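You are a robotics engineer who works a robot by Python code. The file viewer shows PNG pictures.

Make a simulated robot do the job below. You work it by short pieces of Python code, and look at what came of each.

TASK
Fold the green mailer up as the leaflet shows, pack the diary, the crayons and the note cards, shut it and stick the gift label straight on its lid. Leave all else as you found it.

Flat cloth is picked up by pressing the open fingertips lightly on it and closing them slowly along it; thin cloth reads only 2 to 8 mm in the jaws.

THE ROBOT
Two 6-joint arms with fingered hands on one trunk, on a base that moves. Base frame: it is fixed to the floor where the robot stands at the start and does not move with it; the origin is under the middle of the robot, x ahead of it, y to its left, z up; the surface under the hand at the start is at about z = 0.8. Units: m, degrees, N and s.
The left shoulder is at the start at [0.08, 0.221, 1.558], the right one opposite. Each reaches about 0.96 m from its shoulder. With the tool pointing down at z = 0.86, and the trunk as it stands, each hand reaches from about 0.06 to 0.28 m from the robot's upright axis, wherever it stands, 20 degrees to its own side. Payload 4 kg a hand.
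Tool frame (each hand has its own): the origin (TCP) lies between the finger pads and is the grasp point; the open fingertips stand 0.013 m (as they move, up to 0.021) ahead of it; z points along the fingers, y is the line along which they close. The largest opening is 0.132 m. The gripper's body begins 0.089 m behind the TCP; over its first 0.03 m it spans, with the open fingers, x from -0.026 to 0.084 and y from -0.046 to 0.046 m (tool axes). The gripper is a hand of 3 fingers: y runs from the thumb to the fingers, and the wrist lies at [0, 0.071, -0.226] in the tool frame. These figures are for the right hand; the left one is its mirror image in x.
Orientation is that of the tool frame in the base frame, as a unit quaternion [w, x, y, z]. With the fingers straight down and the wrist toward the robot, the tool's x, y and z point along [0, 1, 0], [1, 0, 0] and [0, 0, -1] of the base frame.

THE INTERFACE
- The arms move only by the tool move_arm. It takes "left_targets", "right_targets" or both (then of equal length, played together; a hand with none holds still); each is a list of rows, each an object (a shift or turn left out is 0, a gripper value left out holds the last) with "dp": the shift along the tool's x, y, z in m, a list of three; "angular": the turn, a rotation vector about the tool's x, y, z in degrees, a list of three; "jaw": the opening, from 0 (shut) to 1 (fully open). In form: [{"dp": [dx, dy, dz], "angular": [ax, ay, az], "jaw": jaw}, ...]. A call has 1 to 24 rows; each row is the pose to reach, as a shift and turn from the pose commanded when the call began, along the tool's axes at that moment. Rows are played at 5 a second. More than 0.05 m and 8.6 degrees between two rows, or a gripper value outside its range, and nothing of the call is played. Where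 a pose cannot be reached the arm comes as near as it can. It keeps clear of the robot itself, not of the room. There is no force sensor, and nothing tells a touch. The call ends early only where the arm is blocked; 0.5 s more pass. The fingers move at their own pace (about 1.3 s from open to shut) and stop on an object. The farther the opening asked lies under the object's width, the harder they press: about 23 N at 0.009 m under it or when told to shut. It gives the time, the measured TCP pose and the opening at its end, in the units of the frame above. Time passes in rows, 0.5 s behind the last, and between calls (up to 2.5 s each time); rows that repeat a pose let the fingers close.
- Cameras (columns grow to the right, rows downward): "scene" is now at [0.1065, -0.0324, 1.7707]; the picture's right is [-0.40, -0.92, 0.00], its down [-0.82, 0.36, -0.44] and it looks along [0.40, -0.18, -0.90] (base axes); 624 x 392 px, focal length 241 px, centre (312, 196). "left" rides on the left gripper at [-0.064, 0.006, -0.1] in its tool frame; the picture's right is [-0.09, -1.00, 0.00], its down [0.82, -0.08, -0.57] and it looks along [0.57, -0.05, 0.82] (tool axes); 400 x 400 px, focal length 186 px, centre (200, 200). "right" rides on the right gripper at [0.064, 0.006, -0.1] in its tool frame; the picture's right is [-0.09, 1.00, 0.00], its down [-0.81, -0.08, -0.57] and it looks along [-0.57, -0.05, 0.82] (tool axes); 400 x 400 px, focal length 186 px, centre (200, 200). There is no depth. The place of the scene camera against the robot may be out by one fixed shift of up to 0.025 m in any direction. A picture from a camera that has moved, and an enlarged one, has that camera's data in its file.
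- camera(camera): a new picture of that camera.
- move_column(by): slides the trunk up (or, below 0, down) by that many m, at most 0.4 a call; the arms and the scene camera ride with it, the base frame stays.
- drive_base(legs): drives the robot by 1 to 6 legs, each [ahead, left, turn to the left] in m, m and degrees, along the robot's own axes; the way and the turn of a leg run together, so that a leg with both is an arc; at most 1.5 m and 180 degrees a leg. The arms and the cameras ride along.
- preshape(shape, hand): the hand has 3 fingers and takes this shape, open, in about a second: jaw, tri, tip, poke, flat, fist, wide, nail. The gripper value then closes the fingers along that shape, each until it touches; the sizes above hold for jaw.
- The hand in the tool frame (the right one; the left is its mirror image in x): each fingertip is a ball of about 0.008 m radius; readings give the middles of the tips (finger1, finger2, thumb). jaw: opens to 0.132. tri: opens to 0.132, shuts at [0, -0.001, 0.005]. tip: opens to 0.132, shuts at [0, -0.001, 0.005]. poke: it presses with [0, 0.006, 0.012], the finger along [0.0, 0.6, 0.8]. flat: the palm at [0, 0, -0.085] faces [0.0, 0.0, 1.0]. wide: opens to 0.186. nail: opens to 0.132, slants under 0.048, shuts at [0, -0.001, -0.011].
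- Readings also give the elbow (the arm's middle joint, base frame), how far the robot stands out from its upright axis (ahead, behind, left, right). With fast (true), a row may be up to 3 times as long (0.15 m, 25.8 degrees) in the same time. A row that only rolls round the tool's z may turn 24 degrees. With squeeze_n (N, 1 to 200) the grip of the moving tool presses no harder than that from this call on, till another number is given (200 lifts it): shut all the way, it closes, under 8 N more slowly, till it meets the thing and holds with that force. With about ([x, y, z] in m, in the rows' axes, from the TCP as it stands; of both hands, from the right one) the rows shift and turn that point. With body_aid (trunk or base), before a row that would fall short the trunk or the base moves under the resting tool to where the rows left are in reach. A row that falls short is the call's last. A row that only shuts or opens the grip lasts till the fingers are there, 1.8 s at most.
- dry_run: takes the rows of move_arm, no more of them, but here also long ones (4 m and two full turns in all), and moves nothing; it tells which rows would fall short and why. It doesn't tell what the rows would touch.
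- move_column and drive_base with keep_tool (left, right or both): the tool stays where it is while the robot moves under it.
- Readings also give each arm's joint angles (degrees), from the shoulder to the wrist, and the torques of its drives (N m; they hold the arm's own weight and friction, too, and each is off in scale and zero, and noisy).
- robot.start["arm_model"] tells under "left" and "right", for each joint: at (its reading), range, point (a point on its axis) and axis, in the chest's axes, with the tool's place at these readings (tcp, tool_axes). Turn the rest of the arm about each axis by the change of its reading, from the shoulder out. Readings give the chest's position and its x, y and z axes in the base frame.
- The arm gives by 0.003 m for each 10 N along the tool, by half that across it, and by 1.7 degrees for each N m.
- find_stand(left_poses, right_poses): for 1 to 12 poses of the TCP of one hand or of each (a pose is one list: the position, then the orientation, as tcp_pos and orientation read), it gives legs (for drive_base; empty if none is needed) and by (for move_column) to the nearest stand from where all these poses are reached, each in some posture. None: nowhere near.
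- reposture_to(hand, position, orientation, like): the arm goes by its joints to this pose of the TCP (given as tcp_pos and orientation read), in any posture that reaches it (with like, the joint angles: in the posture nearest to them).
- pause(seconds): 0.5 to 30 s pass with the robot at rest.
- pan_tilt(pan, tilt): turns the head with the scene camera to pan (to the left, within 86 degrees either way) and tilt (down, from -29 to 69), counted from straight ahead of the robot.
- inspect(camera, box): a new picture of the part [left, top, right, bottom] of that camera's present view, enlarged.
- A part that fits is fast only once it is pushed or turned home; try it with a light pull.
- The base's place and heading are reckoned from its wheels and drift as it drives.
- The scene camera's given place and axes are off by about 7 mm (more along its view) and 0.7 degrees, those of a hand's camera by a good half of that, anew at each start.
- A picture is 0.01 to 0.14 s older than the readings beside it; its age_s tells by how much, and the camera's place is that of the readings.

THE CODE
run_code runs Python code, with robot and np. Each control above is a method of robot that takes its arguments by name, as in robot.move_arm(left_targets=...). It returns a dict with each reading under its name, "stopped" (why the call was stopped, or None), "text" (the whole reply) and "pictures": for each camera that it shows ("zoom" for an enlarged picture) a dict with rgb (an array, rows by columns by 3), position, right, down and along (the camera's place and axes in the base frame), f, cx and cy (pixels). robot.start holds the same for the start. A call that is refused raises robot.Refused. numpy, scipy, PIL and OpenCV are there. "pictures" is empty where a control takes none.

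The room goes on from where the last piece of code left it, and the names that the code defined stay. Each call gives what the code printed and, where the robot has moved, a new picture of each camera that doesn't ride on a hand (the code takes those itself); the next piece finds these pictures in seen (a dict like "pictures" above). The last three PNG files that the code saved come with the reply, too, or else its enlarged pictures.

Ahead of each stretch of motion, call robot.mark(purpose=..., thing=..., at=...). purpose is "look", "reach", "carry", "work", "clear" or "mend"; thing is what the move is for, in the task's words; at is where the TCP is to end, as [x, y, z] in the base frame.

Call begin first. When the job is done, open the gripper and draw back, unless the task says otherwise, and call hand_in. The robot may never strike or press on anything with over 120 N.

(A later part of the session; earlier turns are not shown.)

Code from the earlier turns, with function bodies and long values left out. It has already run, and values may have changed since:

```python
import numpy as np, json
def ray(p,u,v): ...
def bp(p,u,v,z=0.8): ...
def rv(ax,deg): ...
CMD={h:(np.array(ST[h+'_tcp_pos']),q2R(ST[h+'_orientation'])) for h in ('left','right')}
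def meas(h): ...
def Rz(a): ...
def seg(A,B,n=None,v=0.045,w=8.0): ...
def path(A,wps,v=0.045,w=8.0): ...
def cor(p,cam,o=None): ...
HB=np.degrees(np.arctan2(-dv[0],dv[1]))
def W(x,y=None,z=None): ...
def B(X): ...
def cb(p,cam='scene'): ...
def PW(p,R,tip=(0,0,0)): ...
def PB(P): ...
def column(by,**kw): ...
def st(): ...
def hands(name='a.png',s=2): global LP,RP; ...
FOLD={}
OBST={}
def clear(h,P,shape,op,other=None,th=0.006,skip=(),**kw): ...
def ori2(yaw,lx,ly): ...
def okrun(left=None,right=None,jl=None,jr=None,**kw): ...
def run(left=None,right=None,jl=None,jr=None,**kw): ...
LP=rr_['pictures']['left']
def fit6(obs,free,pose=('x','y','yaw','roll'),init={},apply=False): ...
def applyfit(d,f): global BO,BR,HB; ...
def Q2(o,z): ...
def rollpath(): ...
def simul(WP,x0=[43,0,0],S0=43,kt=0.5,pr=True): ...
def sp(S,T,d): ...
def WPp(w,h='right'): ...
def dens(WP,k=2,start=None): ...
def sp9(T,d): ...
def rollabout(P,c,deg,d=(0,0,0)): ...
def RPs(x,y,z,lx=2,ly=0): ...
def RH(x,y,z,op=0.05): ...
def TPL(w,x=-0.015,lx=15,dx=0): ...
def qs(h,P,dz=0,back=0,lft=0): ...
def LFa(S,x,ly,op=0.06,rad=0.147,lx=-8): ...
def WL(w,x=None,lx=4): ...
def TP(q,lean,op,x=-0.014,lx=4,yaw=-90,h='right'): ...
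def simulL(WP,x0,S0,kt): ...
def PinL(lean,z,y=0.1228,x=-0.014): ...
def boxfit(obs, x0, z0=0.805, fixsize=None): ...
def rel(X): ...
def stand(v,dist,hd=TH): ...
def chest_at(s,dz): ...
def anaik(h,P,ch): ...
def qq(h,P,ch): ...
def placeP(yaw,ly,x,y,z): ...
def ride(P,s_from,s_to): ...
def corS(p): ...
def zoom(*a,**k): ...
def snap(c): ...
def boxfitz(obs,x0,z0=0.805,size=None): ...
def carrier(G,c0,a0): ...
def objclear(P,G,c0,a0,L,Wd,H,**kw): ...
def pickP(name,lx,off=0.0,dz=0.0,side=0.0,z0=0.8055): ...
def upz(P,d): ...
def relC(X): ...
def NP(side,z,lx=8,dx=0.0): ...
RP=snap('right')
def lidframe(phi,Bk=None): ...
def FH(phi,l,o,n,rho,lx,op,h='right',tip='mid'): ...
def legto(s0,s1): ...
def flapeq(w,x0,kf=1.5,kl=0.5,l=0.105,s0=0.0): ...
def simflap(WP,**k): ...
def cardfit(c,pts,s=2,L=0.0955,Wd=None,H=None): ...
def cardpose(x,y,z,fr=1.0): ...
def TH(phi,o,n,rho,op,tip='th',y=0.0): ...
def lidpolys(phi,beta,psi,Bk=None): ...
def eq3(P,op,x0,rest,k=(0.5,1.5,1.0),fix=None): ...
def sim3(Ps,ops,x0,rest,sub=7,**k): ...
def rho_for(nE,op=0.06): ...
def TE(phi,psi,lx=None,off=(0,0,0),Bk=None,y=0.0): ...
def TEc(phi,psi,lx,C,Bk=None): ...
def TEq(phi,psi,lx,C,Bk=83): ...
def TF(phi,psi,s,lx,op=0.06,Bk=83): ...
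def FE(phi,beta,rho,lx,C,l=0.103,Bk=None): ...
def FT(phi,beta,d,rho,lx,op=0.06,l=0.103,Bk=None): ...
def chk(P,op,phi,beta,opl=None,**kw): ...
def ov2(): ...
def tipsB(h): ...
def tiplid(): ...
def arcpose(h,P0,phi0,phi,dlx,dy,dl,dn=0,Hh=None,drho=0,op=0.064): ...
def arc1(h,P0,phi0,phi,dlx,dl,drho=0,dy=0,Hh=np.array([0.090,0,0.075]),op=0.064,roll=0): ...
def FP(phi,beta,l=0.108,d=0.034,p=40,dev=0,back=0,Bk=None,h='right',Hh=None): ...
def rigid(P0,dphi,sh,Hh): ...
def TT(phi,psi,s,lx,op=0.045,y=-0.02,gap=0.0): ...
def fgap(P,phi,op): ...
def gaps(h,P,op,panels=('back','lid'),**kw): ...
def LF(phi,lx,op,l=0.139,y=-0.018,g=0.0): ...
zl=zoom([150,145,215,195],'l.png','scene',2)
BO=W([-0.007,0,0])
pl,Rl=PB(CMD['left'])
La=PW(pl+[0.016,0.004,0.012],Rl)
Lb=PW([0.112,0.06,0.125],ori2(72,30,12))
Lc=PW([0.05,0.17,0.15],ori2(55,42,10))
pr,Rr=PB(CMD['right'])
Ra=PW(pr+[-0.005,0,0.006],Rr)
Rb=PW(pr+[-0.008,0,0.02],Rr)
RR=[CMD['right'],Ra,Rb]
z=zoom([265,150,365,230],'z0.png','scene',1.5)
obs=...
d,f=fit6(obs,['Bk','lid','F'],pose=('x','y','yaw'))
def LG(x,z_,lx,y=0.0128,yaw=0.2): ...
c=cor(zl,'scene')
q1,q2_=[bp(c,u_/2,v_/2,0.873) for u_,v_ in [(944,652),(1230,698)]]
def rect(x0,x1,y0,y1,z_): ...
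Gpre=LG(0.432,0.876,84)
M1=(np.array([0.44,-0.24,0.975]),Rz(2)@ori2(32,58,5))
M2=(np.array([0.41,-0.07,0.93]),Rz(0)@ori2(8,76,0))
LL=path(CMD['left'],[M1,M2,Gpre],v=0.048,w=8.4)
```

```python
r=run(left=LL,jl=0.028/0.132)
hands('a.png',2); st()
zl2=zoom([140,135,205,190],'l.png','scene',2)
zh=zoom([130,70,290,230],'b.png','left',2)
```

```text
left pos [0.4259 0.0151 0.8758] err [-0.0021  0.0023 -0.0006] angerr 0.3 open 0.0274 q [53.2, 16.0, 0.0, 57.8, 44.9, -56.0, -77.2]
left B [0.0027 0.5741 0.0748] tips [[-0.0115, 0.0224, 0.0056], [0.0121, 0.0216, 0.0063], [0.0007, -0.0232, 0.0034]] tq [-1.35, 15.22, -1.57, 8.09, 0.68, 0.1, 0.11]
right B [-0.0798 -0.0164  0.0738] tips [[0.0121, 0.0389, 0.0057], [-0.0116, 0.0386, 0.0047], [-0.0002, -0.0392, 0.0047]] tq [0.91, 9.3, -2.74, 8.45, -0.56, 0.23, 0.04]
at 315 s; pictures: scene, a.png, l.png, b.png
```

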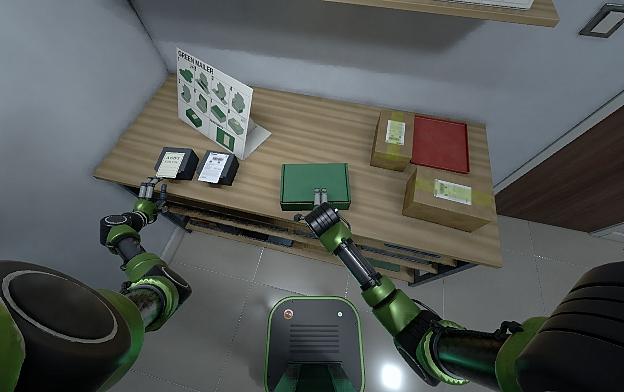

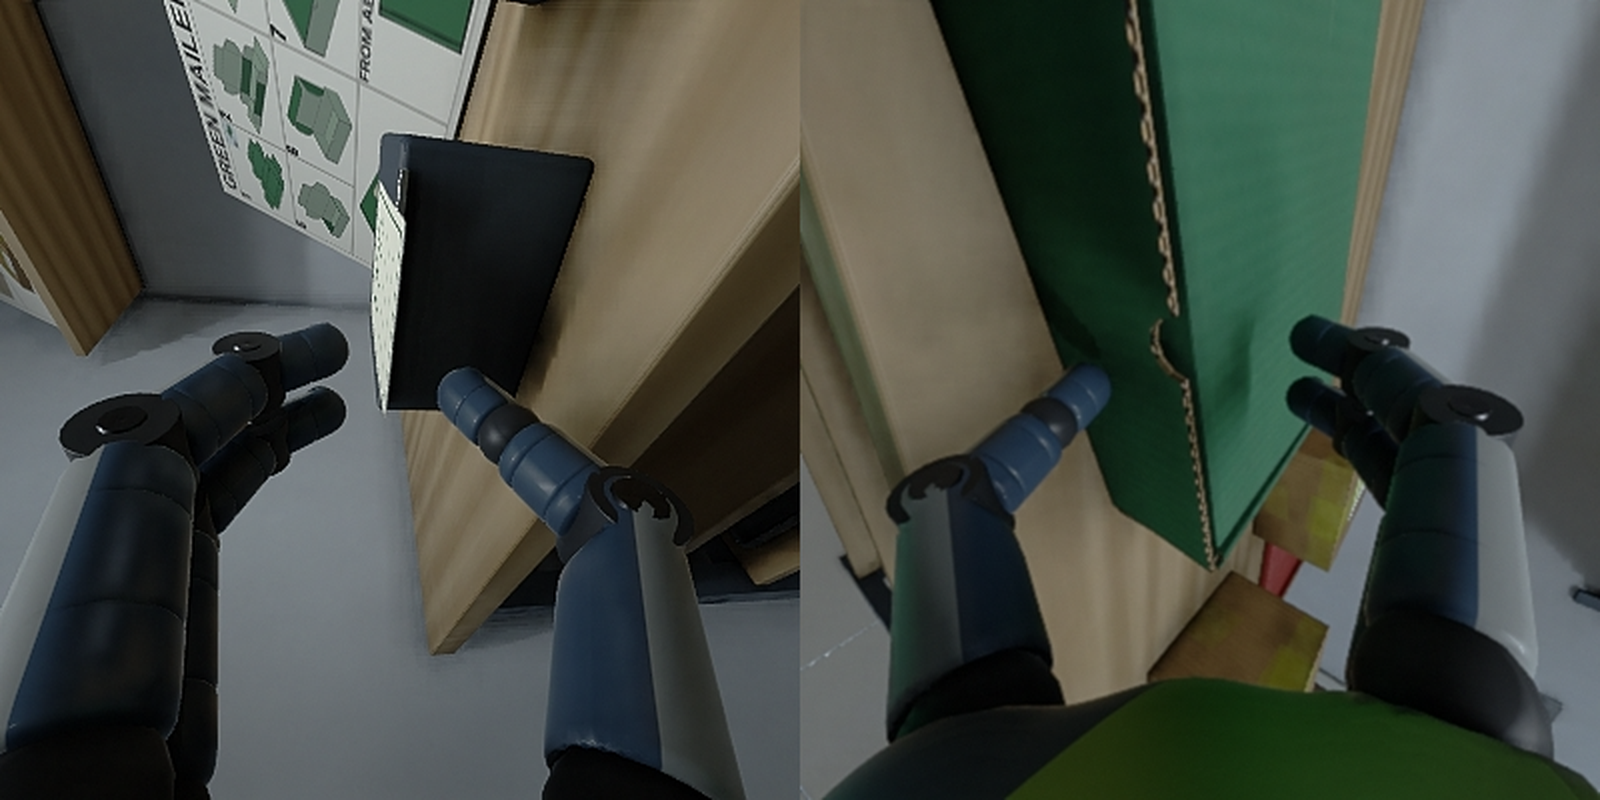

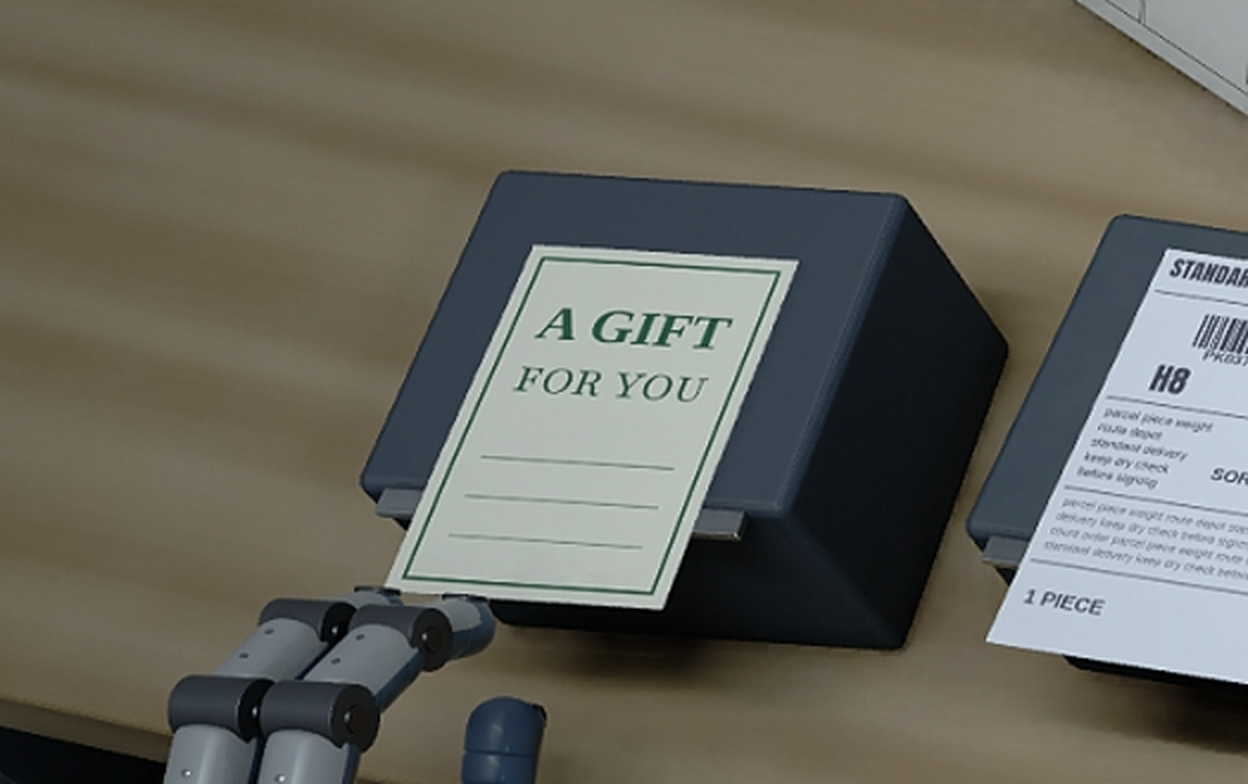

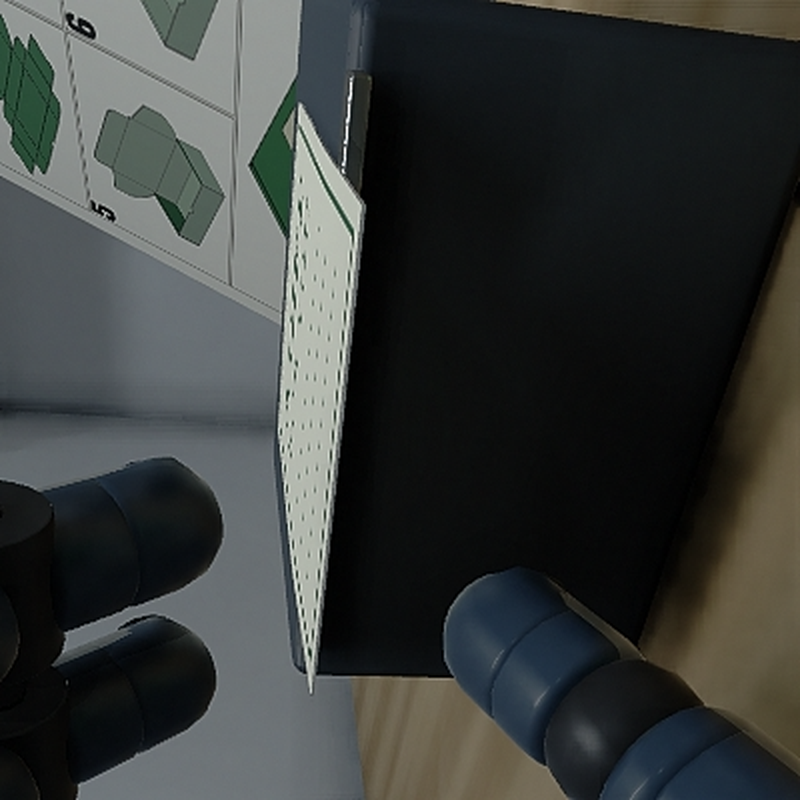

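```python
def tri(obs):
    A=np.zeros((3,3)); b=np.zeros(3)
    for c,u_,v_ in obs:
        o,d_=ray(c,u_,v_); d_=d_/np.linalg.norm(d_); M=np.eye(3)-np.outer(d_,d_); A+=M; b+=M@o
    X=np.linalg.solve(A,b); return X,[round(1000*np.linalg.norm(np.cross(X-ray(c,u_,v_)[0],ray(c,u_,v_)[1]/np.linalg.norm(ray(c,u_,v_)[1]))),1) for c,u_,v_ in obs]
cs=cor(zl2,'scene'); ch=cor(zh,'left')
for nm_,a,b in (('near right',(664,608),(365,205)),('near left',(386,587),(311,694)),('far right',(798,261),(298,103))):
    X,e=tri([(cs,a[0]/2,a[1]/2),(ch,b[0]/2,b[1]/2)]); print(nm_,np.round(X,4),e)
print('bar',tri([(cs,739/2,540/2),(ch,360/2,72/2)]))
```

```text
near right [ 0.4561 -0.0289  0.8766] [np.float64(1.0), np.float64(1.0)]
near left [0.4578 0.0478 0.8765] [np.float64(0.8), np.float64(0.8)]
far right [ 0.5697 -0.0293  0.8781] [np.float64(1.3), np.float64(1.3)]
bar (array([ 0.4788, -0.0414,  0.876 ]), [np.float64(1.0), np.float64(1.0)])
at 315 s; pictures: none, as the robot has not moved
```

```python
Gl=LG(0.4695,0.8765,85,y=0.0085,yaw=0.0)
r=run(left=seg(CMD['left'],Gl,2))
print(meas('left')[0]+meas('left')[1]@np.array([0,0,0.004]))
e=meas('left')[0]-Gl[0]
if abs(e[2])<0.003 and -0.005<e[0]<0.002:
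    r=run(left=[Gl],jl=0.0,squeeze_n=12)
hands('a.png',2); st()
zl2=zoom([140,135,205,190],'l.png','scene',2)
```

```text
left pos [0.4635 0.0107 0.8778] err [-0.002   0.0022  0.001 ] angerr 0.4 open 0.0274 q [49.2, 19.7, 0.0, 51.9, 46.6, -51.4, -76.6]
[0.4675 0.0107 0.8774]
left pos [0.4647 0.0116 0.8772] err [-0.0008  0.0031  0.0004] angerr 0.4 open 0.0 q [49.1, 19.7, 0.0, 51.9, 46.6, -51.3, -76.6]
left B [0.0411 0.5673 0.0762] tips [[-0.0118, 0.0069, 0.0051], [0.0116, 0.0067, 0.0063], [-0.0006, -0.005, 0.0042]] tq [-0.49, 13.22, -1.74, 8.22, 0.5, 0.09, 0.18]
right B [-0.08   -0.016   0.0743] tips [[0.0121, 0.0389, 0.0057], [-0.0116, 0.0386, 0.0047], [-0.0002, -0.0392, 0.0047]] tq [0.86, 7.81, -2.61, 9.32, -0.58, 0.26, 0.0]
at 318 s; pictures: scene, a.png, l.png
```

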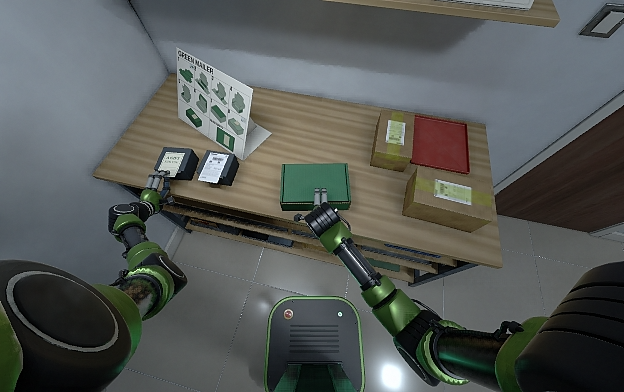

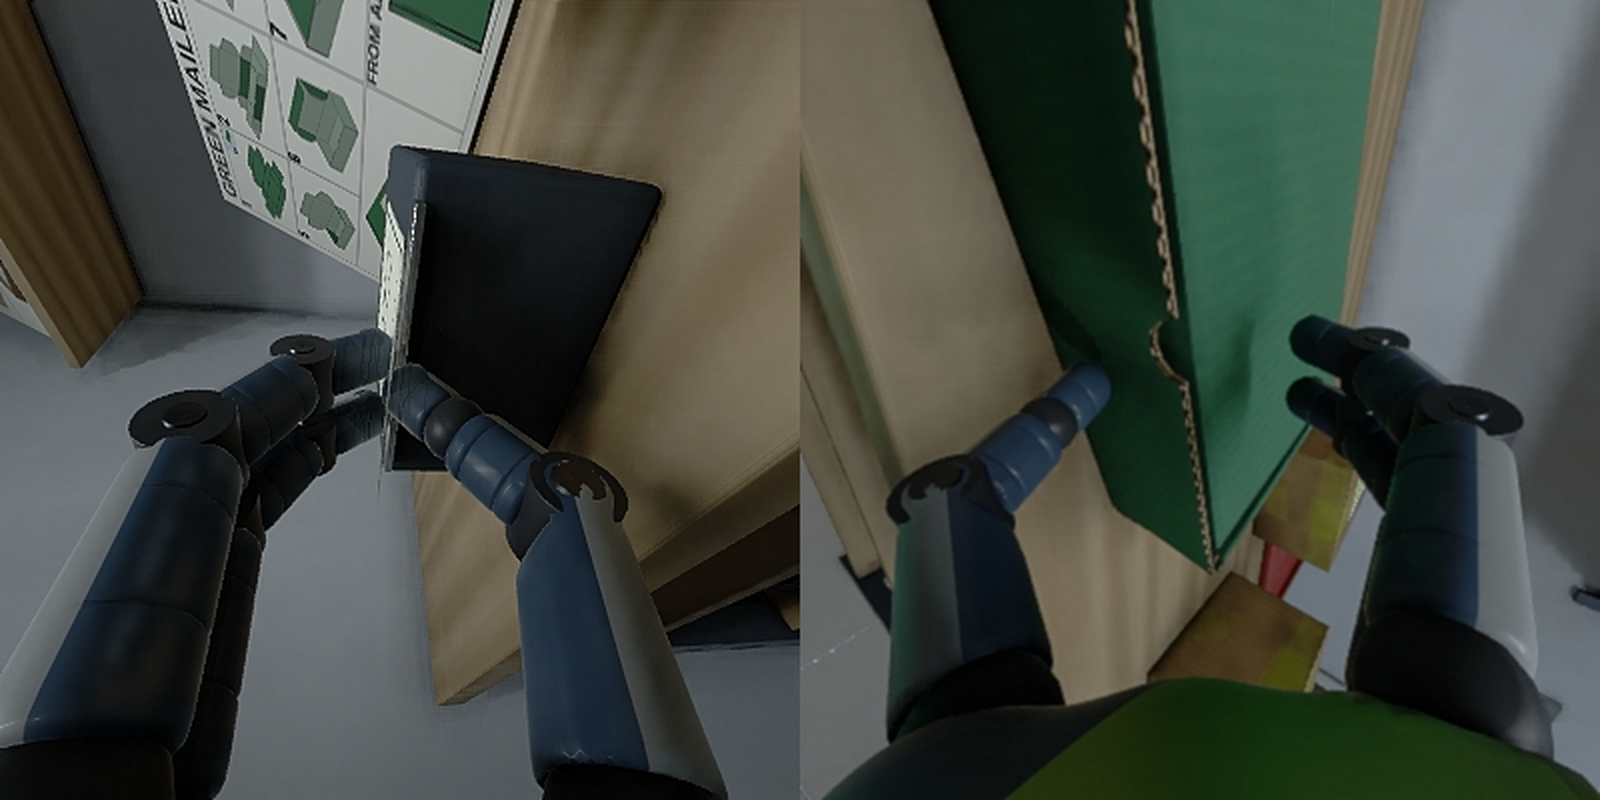

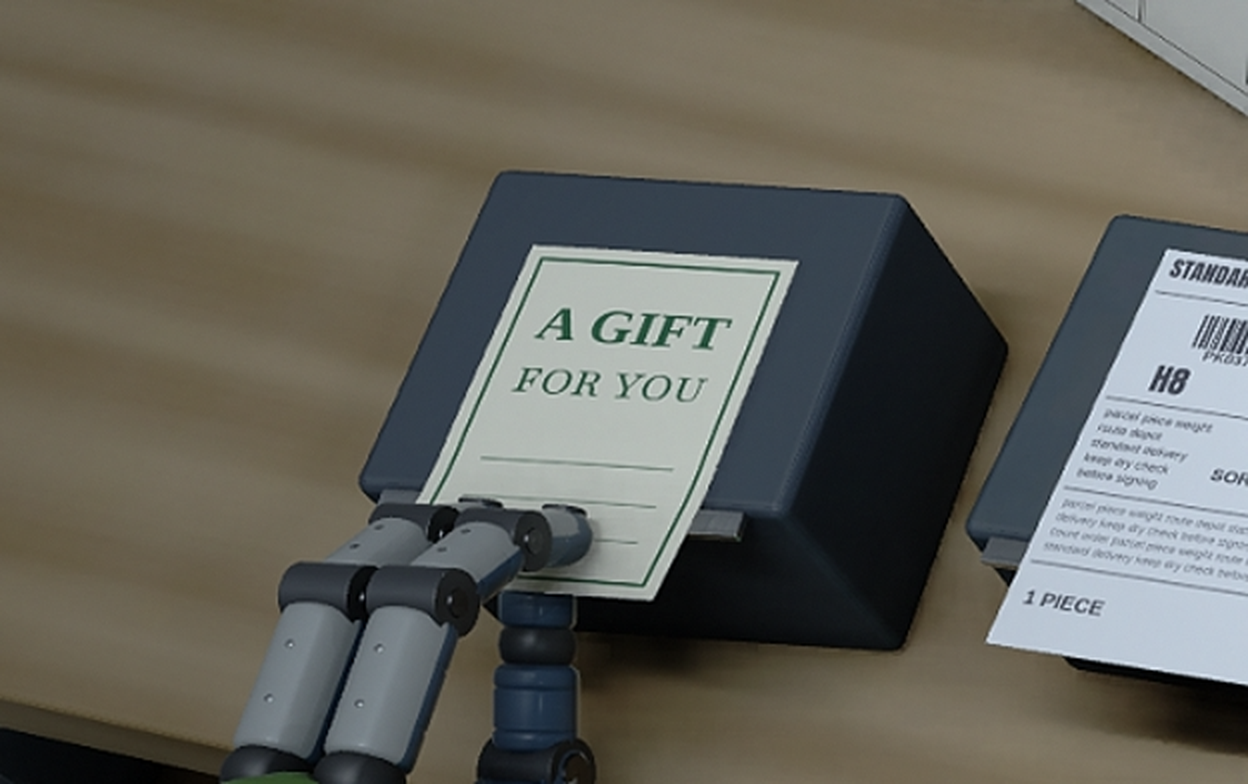

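```python
pk=[(0.471,0.008,80),(0.474,0.018,74),(0.478,0.030,69),(0.482,0.043,66),(0.486,0.056,64),(0.488,0.070,64),(0.486,0.085,66)]
LL=[LG(x,0.8765+h_,lx,y=0.0085,yaw=0.0) for x,h_,lx in pk]
robot.mark(purpose='work',thing='gift label',at=[float(t) for t in LL[-1][0]])
r=run(left=LL)
hands('a.png',2); st()
zl2=zoom([125,120,205,190],'l.png','scene',2)
```

```text
left pos [0.4803 0.0097 0.9648] err [-0.002   0.0012  0.0017] angerr 0.3 open 0.0 q [43.9, 20.4, 0.0, 76.9, 19.5, -79.6, -48.5]
left B [0.0564 0.5641 0.1638] tips [[-0.0118, 0.0069, 0.0051], [0.0116, 0.0067, 0.0063], [0.0004, -0.0049, 0.0034]] tq [-0.51, 16.03, -1.44, 9.26, 0.61, 0.44, 0.15]
right B [-0.0803 -0.016   0.0743] tips [[0.0121, 0.0389, 0.0057], [-0.0116, 0.0386, 0.0047], [-0.0002, -0.0392, 0.0047]] tq [1.4, 9.01, -2.74, 8.99, -0.49, 0.3, -0.05]
at 320 s; pictures: scene, a.png, l.png
```

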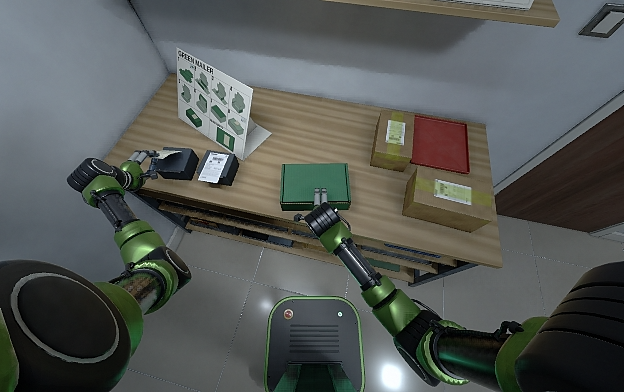

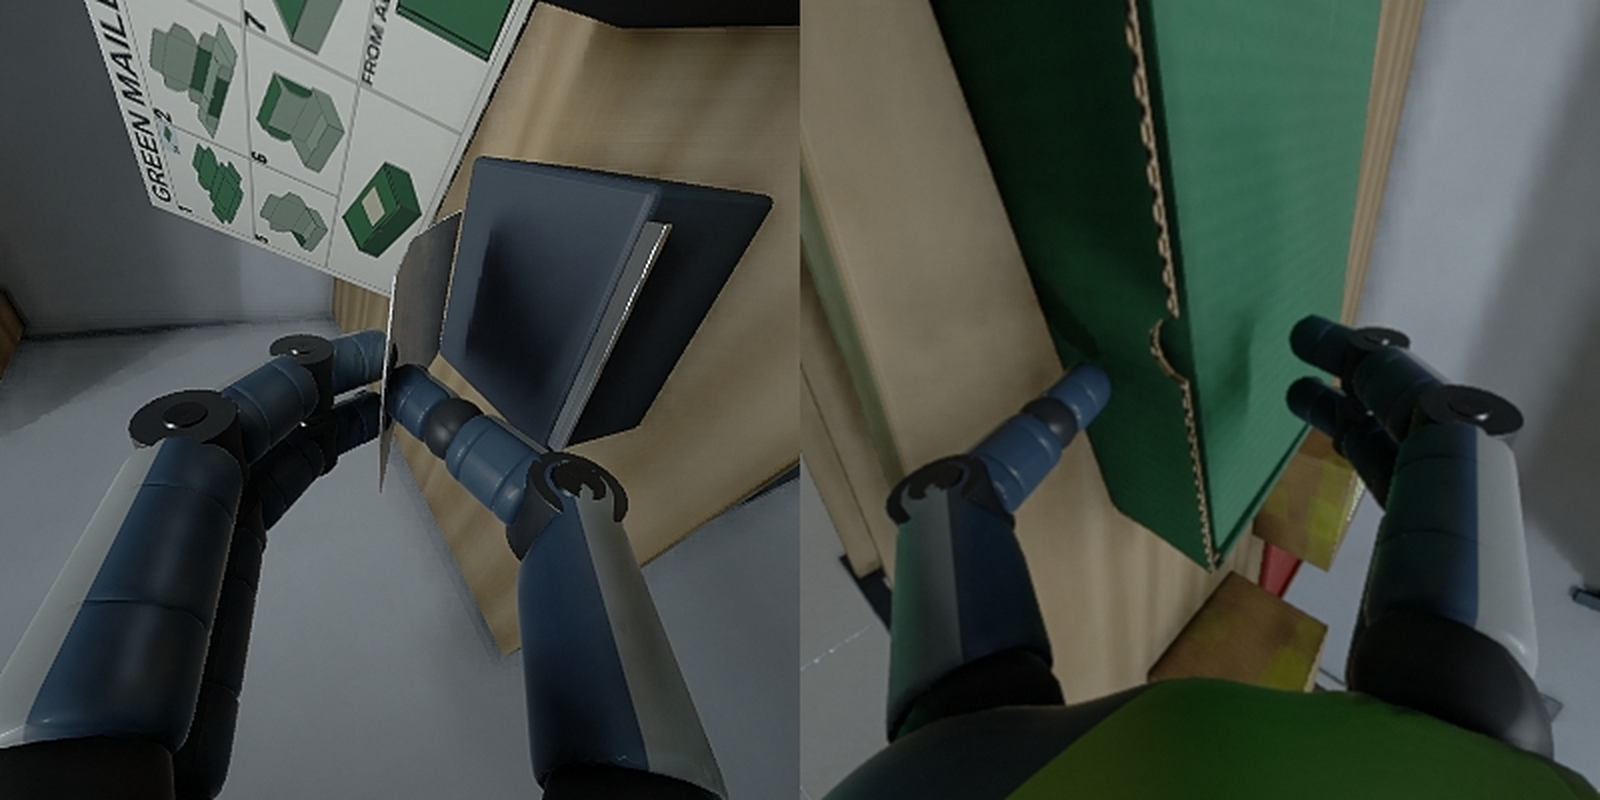

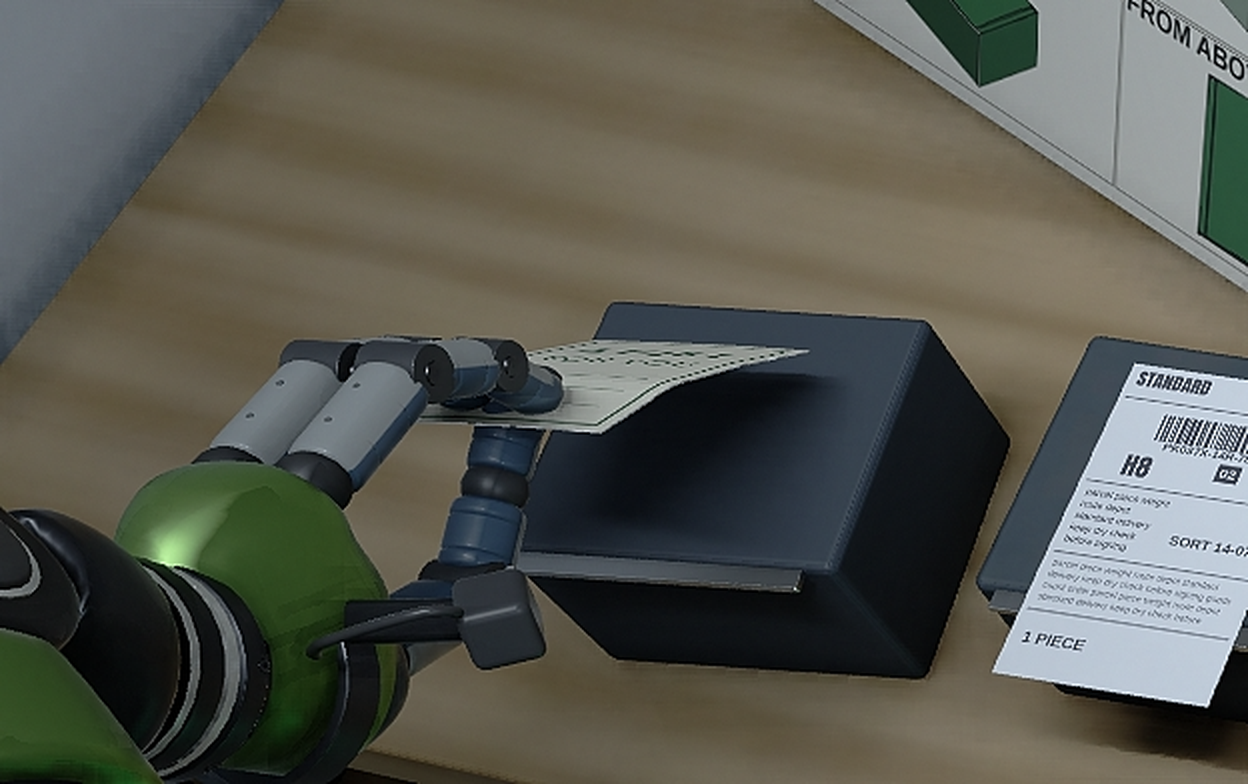

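```python
zh=zoom([160,90,280,260],'b.png','left',2)
cs=cor(zl2,'scene'); cL=cor(LP,'left')
X,e=tri([(cs,809/2,351/2),(cL,463/2,211/2)]); print('far right',np.round(X,4),e)
Pm=meas('left'); print('tool',np.round(Pm[1].T@(X-Pm[0]),4))
print('disp corner',np.round(bp(cs,925/2,321/2,0.876),4), 'before',np.round(bp(cor(zl,'scene'),850/2,174/2,0.876),4))
```

```text
far right [ 0.5625 -0.0283  0.8992] [np.float64(1.0), np.float64(1.0)]
tool [-0.038  -0.0272  0.1016]
disp corner [ 0.5967 -0.0477  0.876 ] before [ 0.597  -0.0486  0.876 ]
at 320 s; pictures: b.png
```

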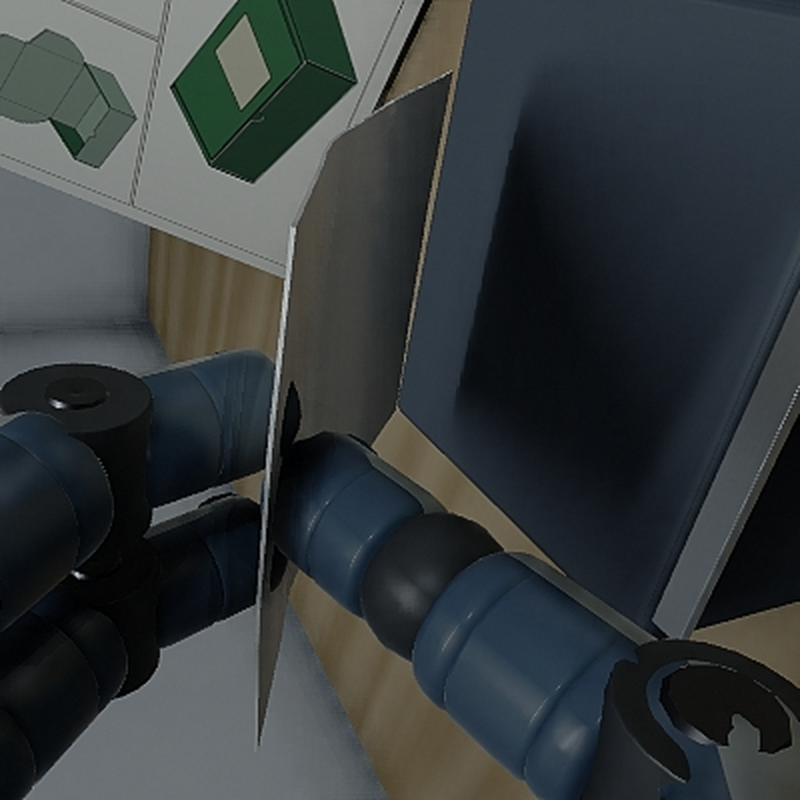

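```python
ZL=0.0778
def LP_(x,h_,lx,y=-0.020,yaw=0.0): return PW([x,y,ZL+h_],Rz(yaw)@ori2(0,lx,0),(0,0,0.004))
Hov=LP_(-0.026,0.072,70)
C1=(np.array([0.455,-0.10,0.985]),Rz(1)@ori2(0,68,0)); C2_=(np.array([0.44,-0.42,0.98]),Rz(4)@ori2(0,70,0))
LL=path(CMD['left'],[C1,C2_,Hov],v=0.042,w=8)
Ra=PW([-0.075,-0.06,0.125],ori2(-25,45,0)); Rw=PW([0.052,-0.105,0.135],ori2(-90,12,0))
RR=path(CMD['right'],[PW(PB(CMD['right'])[0]+[-0.004,-0.005,0.025],ori2(-5,53,0)),Ra,Rw],v=0.04,w=8.4)
print(len(LL),len(RR)); RR+=[Rw]*(len(LL)-len(RR))
jr=[0.062]*2+[0.04]*2+[0.0]*(len(RR)-4)
for P,Q,o in zip(LL,RR,jr):
    far=P[0]+P[1]@np.array([0,-0.03,0.102])
    print(np.round(P[0],3),qs('left',P),'far z %.3f'%far[2],clear('left',P,'jaw',0.003,th=0.012,other=('right',Q,'jaw',max(o,0.003))),'|',qs('right',Q),clear('right',Q,'jaw',max(o,0.003),th=0.01))
print(okrun(left=LL,right=RR))
```

```text
15 13
[ 0.473 -0.028  0.97 ] [15, 85, -81, -45] far z 0.902 [] | [-7, 106, -86, 36] []
[ 0.464 -0.064  0.978] [10, 93, -82, -41] far z 0.911 [] | [-7, 108, -88, 38] ['front-thtip 8']
[ 0.455 -0.1    0.985] [5, 100, -83, -38] far z 0.919 [] | [-7, 110, -90, 39] []
[ 0.453 -0.14   0.984] [1, 104, -82, -33] far z 0.919 [] | [-6, 111, -92, 41] []
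[ 0.451 -0.18   0.984] [-3, 108, -80, -28] far z 0.918 [] | [-3, 109, -94, 47] []
[ 0.449 -0.22   0.983] [-6, 111, -79, -22] far z 0.918 [] | [0, 107, -95, 53] []
[ 0.448 -0.26   0.982] [-9, 114, -77, -16] far z 0.918 [] | [3, 104, -95, 59] []
[ 0.446 -0.3    0.982] [-11, 115, -76, -8] far z 0.918 [] | [6, 101, -95, 65] []
[ 0.444 -0.34   0.981] [-12, 116, -75, 0] far z 0.917 [] | [9, 98, -95, 71] []
[ 0.442 -0.38   0.981] [-12, 116, -75, 8] far z 0.917 [] | [12, 94, -94, 77] []
[ 0.44 -0.42  0.98] [-12, 115, -75, 16] far z 0.917 [] | [15, 90, -92, 83] []
[ 0.441 -0.46   0.973] [-10, 113, -75, 24] far z 0.910 [] | [18, 86, -90, 88] []
[ 0.442 -0.5    0.966] [-7, 109, -76, 31] far z 0.903 [] | [21, 82, -88, 93] []
[ 0.444 -0.54   0.959] [-4, 105, -76, 37] far z 0.896 [] | [21, 82, -88, 93] []
[ 0.445 -0.58   0.952] [-1, 100, -77, 43] far z 0.889 [] | [21, 82, -88, 93] []
True
at 320 s; pictures: scene
```

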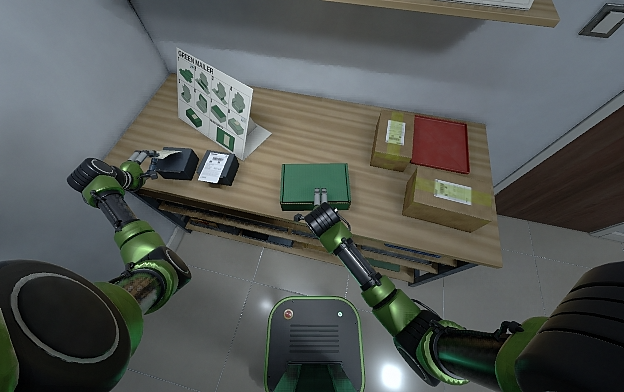

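```python
Hov=LP_(-0.026,0.080,70)
LL=path(CMD['left'],[C1,C2_,Hov],v=0.042,w=8)
Ra=PW([-0.075,-0.06,0.135],ori2(-25,45,0))
RR=path(CMD['right'],[PW(PB(CMD['right'])[0]+[-0.006,-0.005,0.03],ori2(-5,53,0)),Ra,Rw],v=0.04,w=8.4); RR+=[Rw]*(len(LL)-len(RR))
jr=[0.062]*2+[0.04]*2+[0.006]*(len(RR)-4)
robot.mark(purpose='carry',thing='gift label',at=[float(t) for t in LP_(-0.036,0.026,59)[0]])
r=run(left=LL,right=RR,jr=[j/0.132 for j in jr])
hands('a.png',2); st()
z=zoom([268,148,364,222],'z0.png','scene',2)
```

```text
left pos [ 0.445  -0.5798  0.9629] err [ 0.0002 -0.0002  0.0027] angerr 0.2 open 0.0 q [-41.3, -1.5, 0.0, 102.9, -19.9, -78.6, 42.1]
right pos [ 0.534  -0.6575  0.937 ] err [ 0.0004 -0.0002  0.001 ] angerr 0.3 open 0.0058 q [-5.0, 20.2, 0.0, 83.7, 39.0, -89.0, 94.2]
left B [-0.0295 -0.0202  0.1619] tips [[-0.0124, 0.0072, 0.0036], [0.0121, 0.0057, 0.0055], [-0.0001, -0.0063, 0.0044]] tq [-0.21, 8.02, -1.48, 8.65, -0.3, 0.51, 0.1]
right B [ 0.0524 -0.1053  0.136 ] tips [[0.0116, 0.0108, 0.0044], [-0.0118, 0.0109, 0.0054], [0.0003, -0.0115, 0.004]] tq [0.73, 17.65, -2.76, 9.25, 0.16, 0.27, -0.01]
at 324 s; pictures: scene, a.png, z0.png
```

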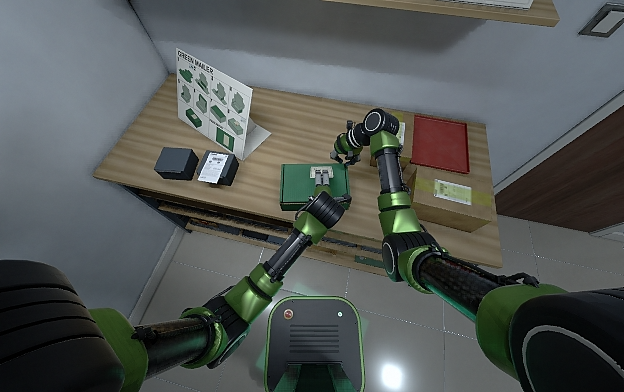

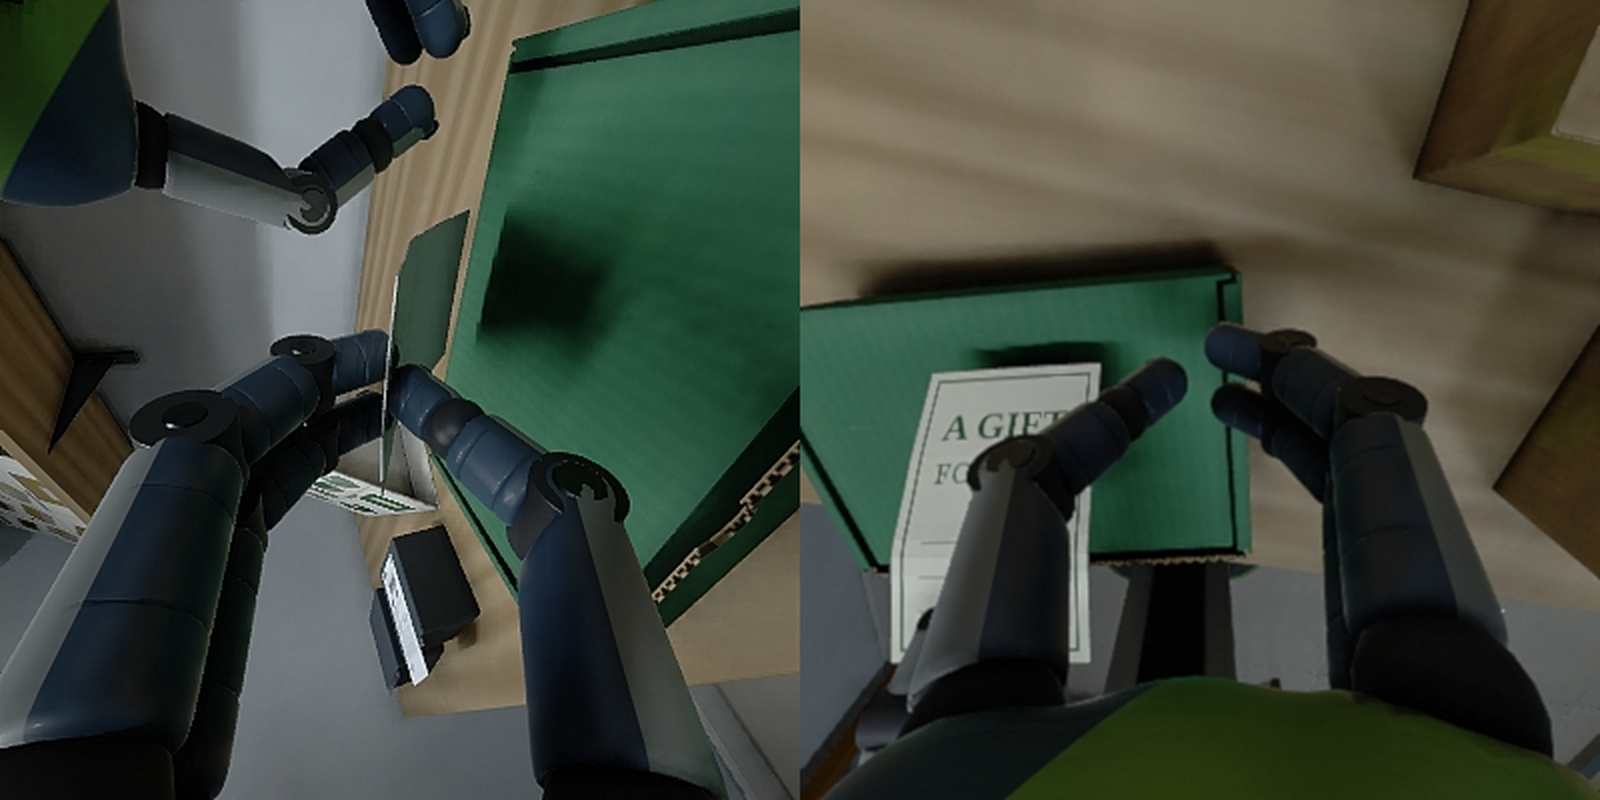

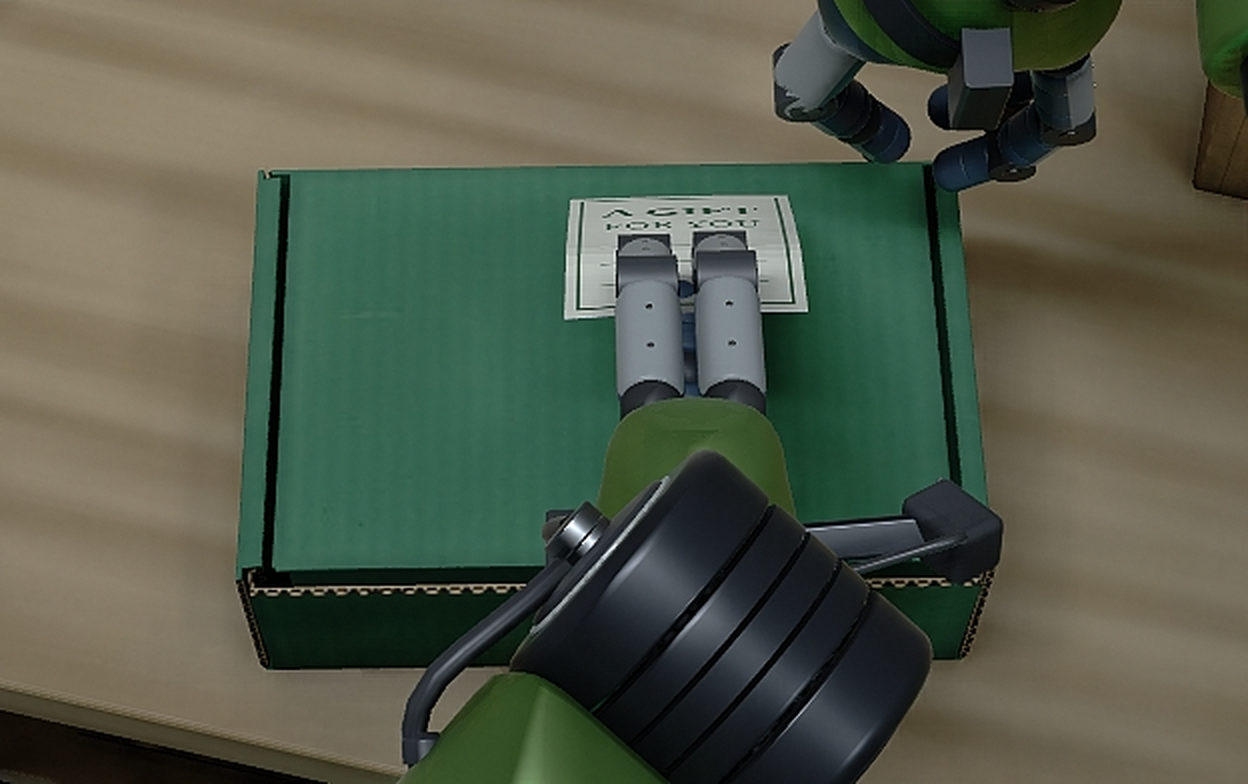

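```python
cs=cb(z,'scene'); cL=cb(LP,'left'); cR=cb(RP,'right')
def T(s=None,l=None,r=None):
    o=[(c,p[0]/2,p[1]/2) for c,p in ((cs,s),(cL,l),(cR,r)) if p]; X,e=tri(o); return np.round(X,4),[float(q) for q in e]
pts={'far L':dict(s=(570,199),r=(131,373)),'far R':dict(s=(788,195),r=(301,363)),'far R3':dict(s=(788,195),r=(301,363),l=(469,210)),'near L':dict(s=(565,319),r=(92,662)),'near R':dict(s=(808,312),r=(290,662)),'near R3':dict(s=(808,312),r=(290,662),l=(397,276)),
 'lid BR':dict(s=(923,163),r=(417,281)),'lid BR3':dict(s=(923,163),r=(417,281),l=(513,75)),'lid FL':dict(s=(275,570),r=(79,565))}
RES={k:T(**v_) for k,v_ in pts.items()}
for k,v_ in RES.items(): print(k,*v_)
print('lid by scene',[np.round(bp(cs,u_/2,v_/2,zz),4) for u_,v_,zz in [(290,174,0.078),(923,163,0.078),(275,570,0.0765),(540,565,0.0765),(258,172,0.079),(959,165,0.079),(237,570,0.079)]])
```

```text
far L [0.0545 0.0141 0.1004] [0.1, 0.1]
far R [ 0.0536 -0.0627  0.1026] [0.0, 0.0]
far R3 [ 0.0534 -0.0618  0.102 ] [1.0, 1.6, 0.7]
near L [-0.0364  0.0163  0.1666] [0.1, 0.1]
near R [-0.0367 -0.0596  0.1693] [0.3, 0.3]
near R3 [-0.0369 -0.0591  0.1696] [0.7, 0.9, 0.4]
lid BR [ 0.081  -0.1148  0.0821] [0.0, 0.0]
lid BR3 [ 0.0816 -0.1146  0.0773] [2.4, 2.0, 1.0]
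lid FL [-0.0778  0.1158  0.076 ] [0.4, 0.4]
lid by scene [array([0.0827, 0.1166, 0.078 ]), array([ 0.0839, -0.1155,  0.078 ]), array([-0.0784,  0.1154,  0.0765]), array([-0.0778,  0.026 ,  0.0765]), array([0.0831, 0.1282, 0.079 ]), array([ 0.0821, -0.1284,  0.079 ]), array([-0.0794,  0.1279,  0.079 ])]
at 324 s; pictures: none, as the robot has not moved
```

```python
Rh_=ori2(0,70,0); Qc=Rh_.T@Rz(0.85)@rv([1,0,0],1.8)@Rh_
def LQ(x,h_,lx,y=-0.0186): return PW([x,y,ZL+h_-0.002],ori2(0,lx,0)@Qc,(0,0,0.004))
seq=[(-0.022,0.070,70),(-0.0215,0.061,70),(-0.0225,0.057,69.5),(-0.029,0.050,66),(-0.035,0.040,63),(-0.0372,0.033,61),(-0.038,0.0285,59)]
LL=[LQ(*a) for a in seq]
for P in LL: print(np.round(PB(P)[0],4),qs('left',P),clear('left',P,'jaw',0.003,th=0.008,other=('right',CMD['right'],'jaw',0.006)))
r=run(left=LL)
hands('a.png',2); st()
z=zoom([268,148,364,222],'z0.png','scene',2)
```

```text
[-0.0258 -0.0187  0.1472] [0, 99, -77, 43] []
[-0.0253 -0.0187  0.1382] [0, 97, -76, 44] []
[-0.0262 -0.0187  0.1342] [0, 97, -76, 44] []
[-0.0327 -0.0187  0.1274] [0, 97, -79, 43] []
[-0.0386 -0.0187  0.1176] [0, 96, -81, 42] []
[-0.0407 -0.0187  0.1107] [1, 96, -82, 42] []
[-0.0414 -0.0187  0.1064] [1, 95, -84, 41] ['front-thmid 6', 'lid-thmid 7', 'lid-thdist 8', 'tuck-thmid 7']
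left pos [ 0.4317 -0.5781  0.908 ] err [-0.0013  0.0012  0.0006] angerr 0.3 open 0.0 q [-40.3, 0.8, 0.0, 96.6, -14.3, -84.3, 41.1]
left B [-0.0427 -0.0174  0.107 ] tips [[-0.0124, 0.0072, 0.0036], [0.0121, 0.0057, 0.0055], [-0.0001, -0.0063, 0.0044]] tq [-0.47, 10.11, -1.72, 7.46, -0.21, 0.11, 0.19]
right B [ 0.0531 -0.1059  0.1378] tips [[0.0116, 0.0108, 0.0044], [-0.0118, 0.0109, 0.0054], [0.0003, -0.0115, 0.004]] tq [1.42, 16.78, -2.88, 8.81, 0.25, 0.22, -0.06]
at 326 s; pictures: scene, a.png, z0.png
```

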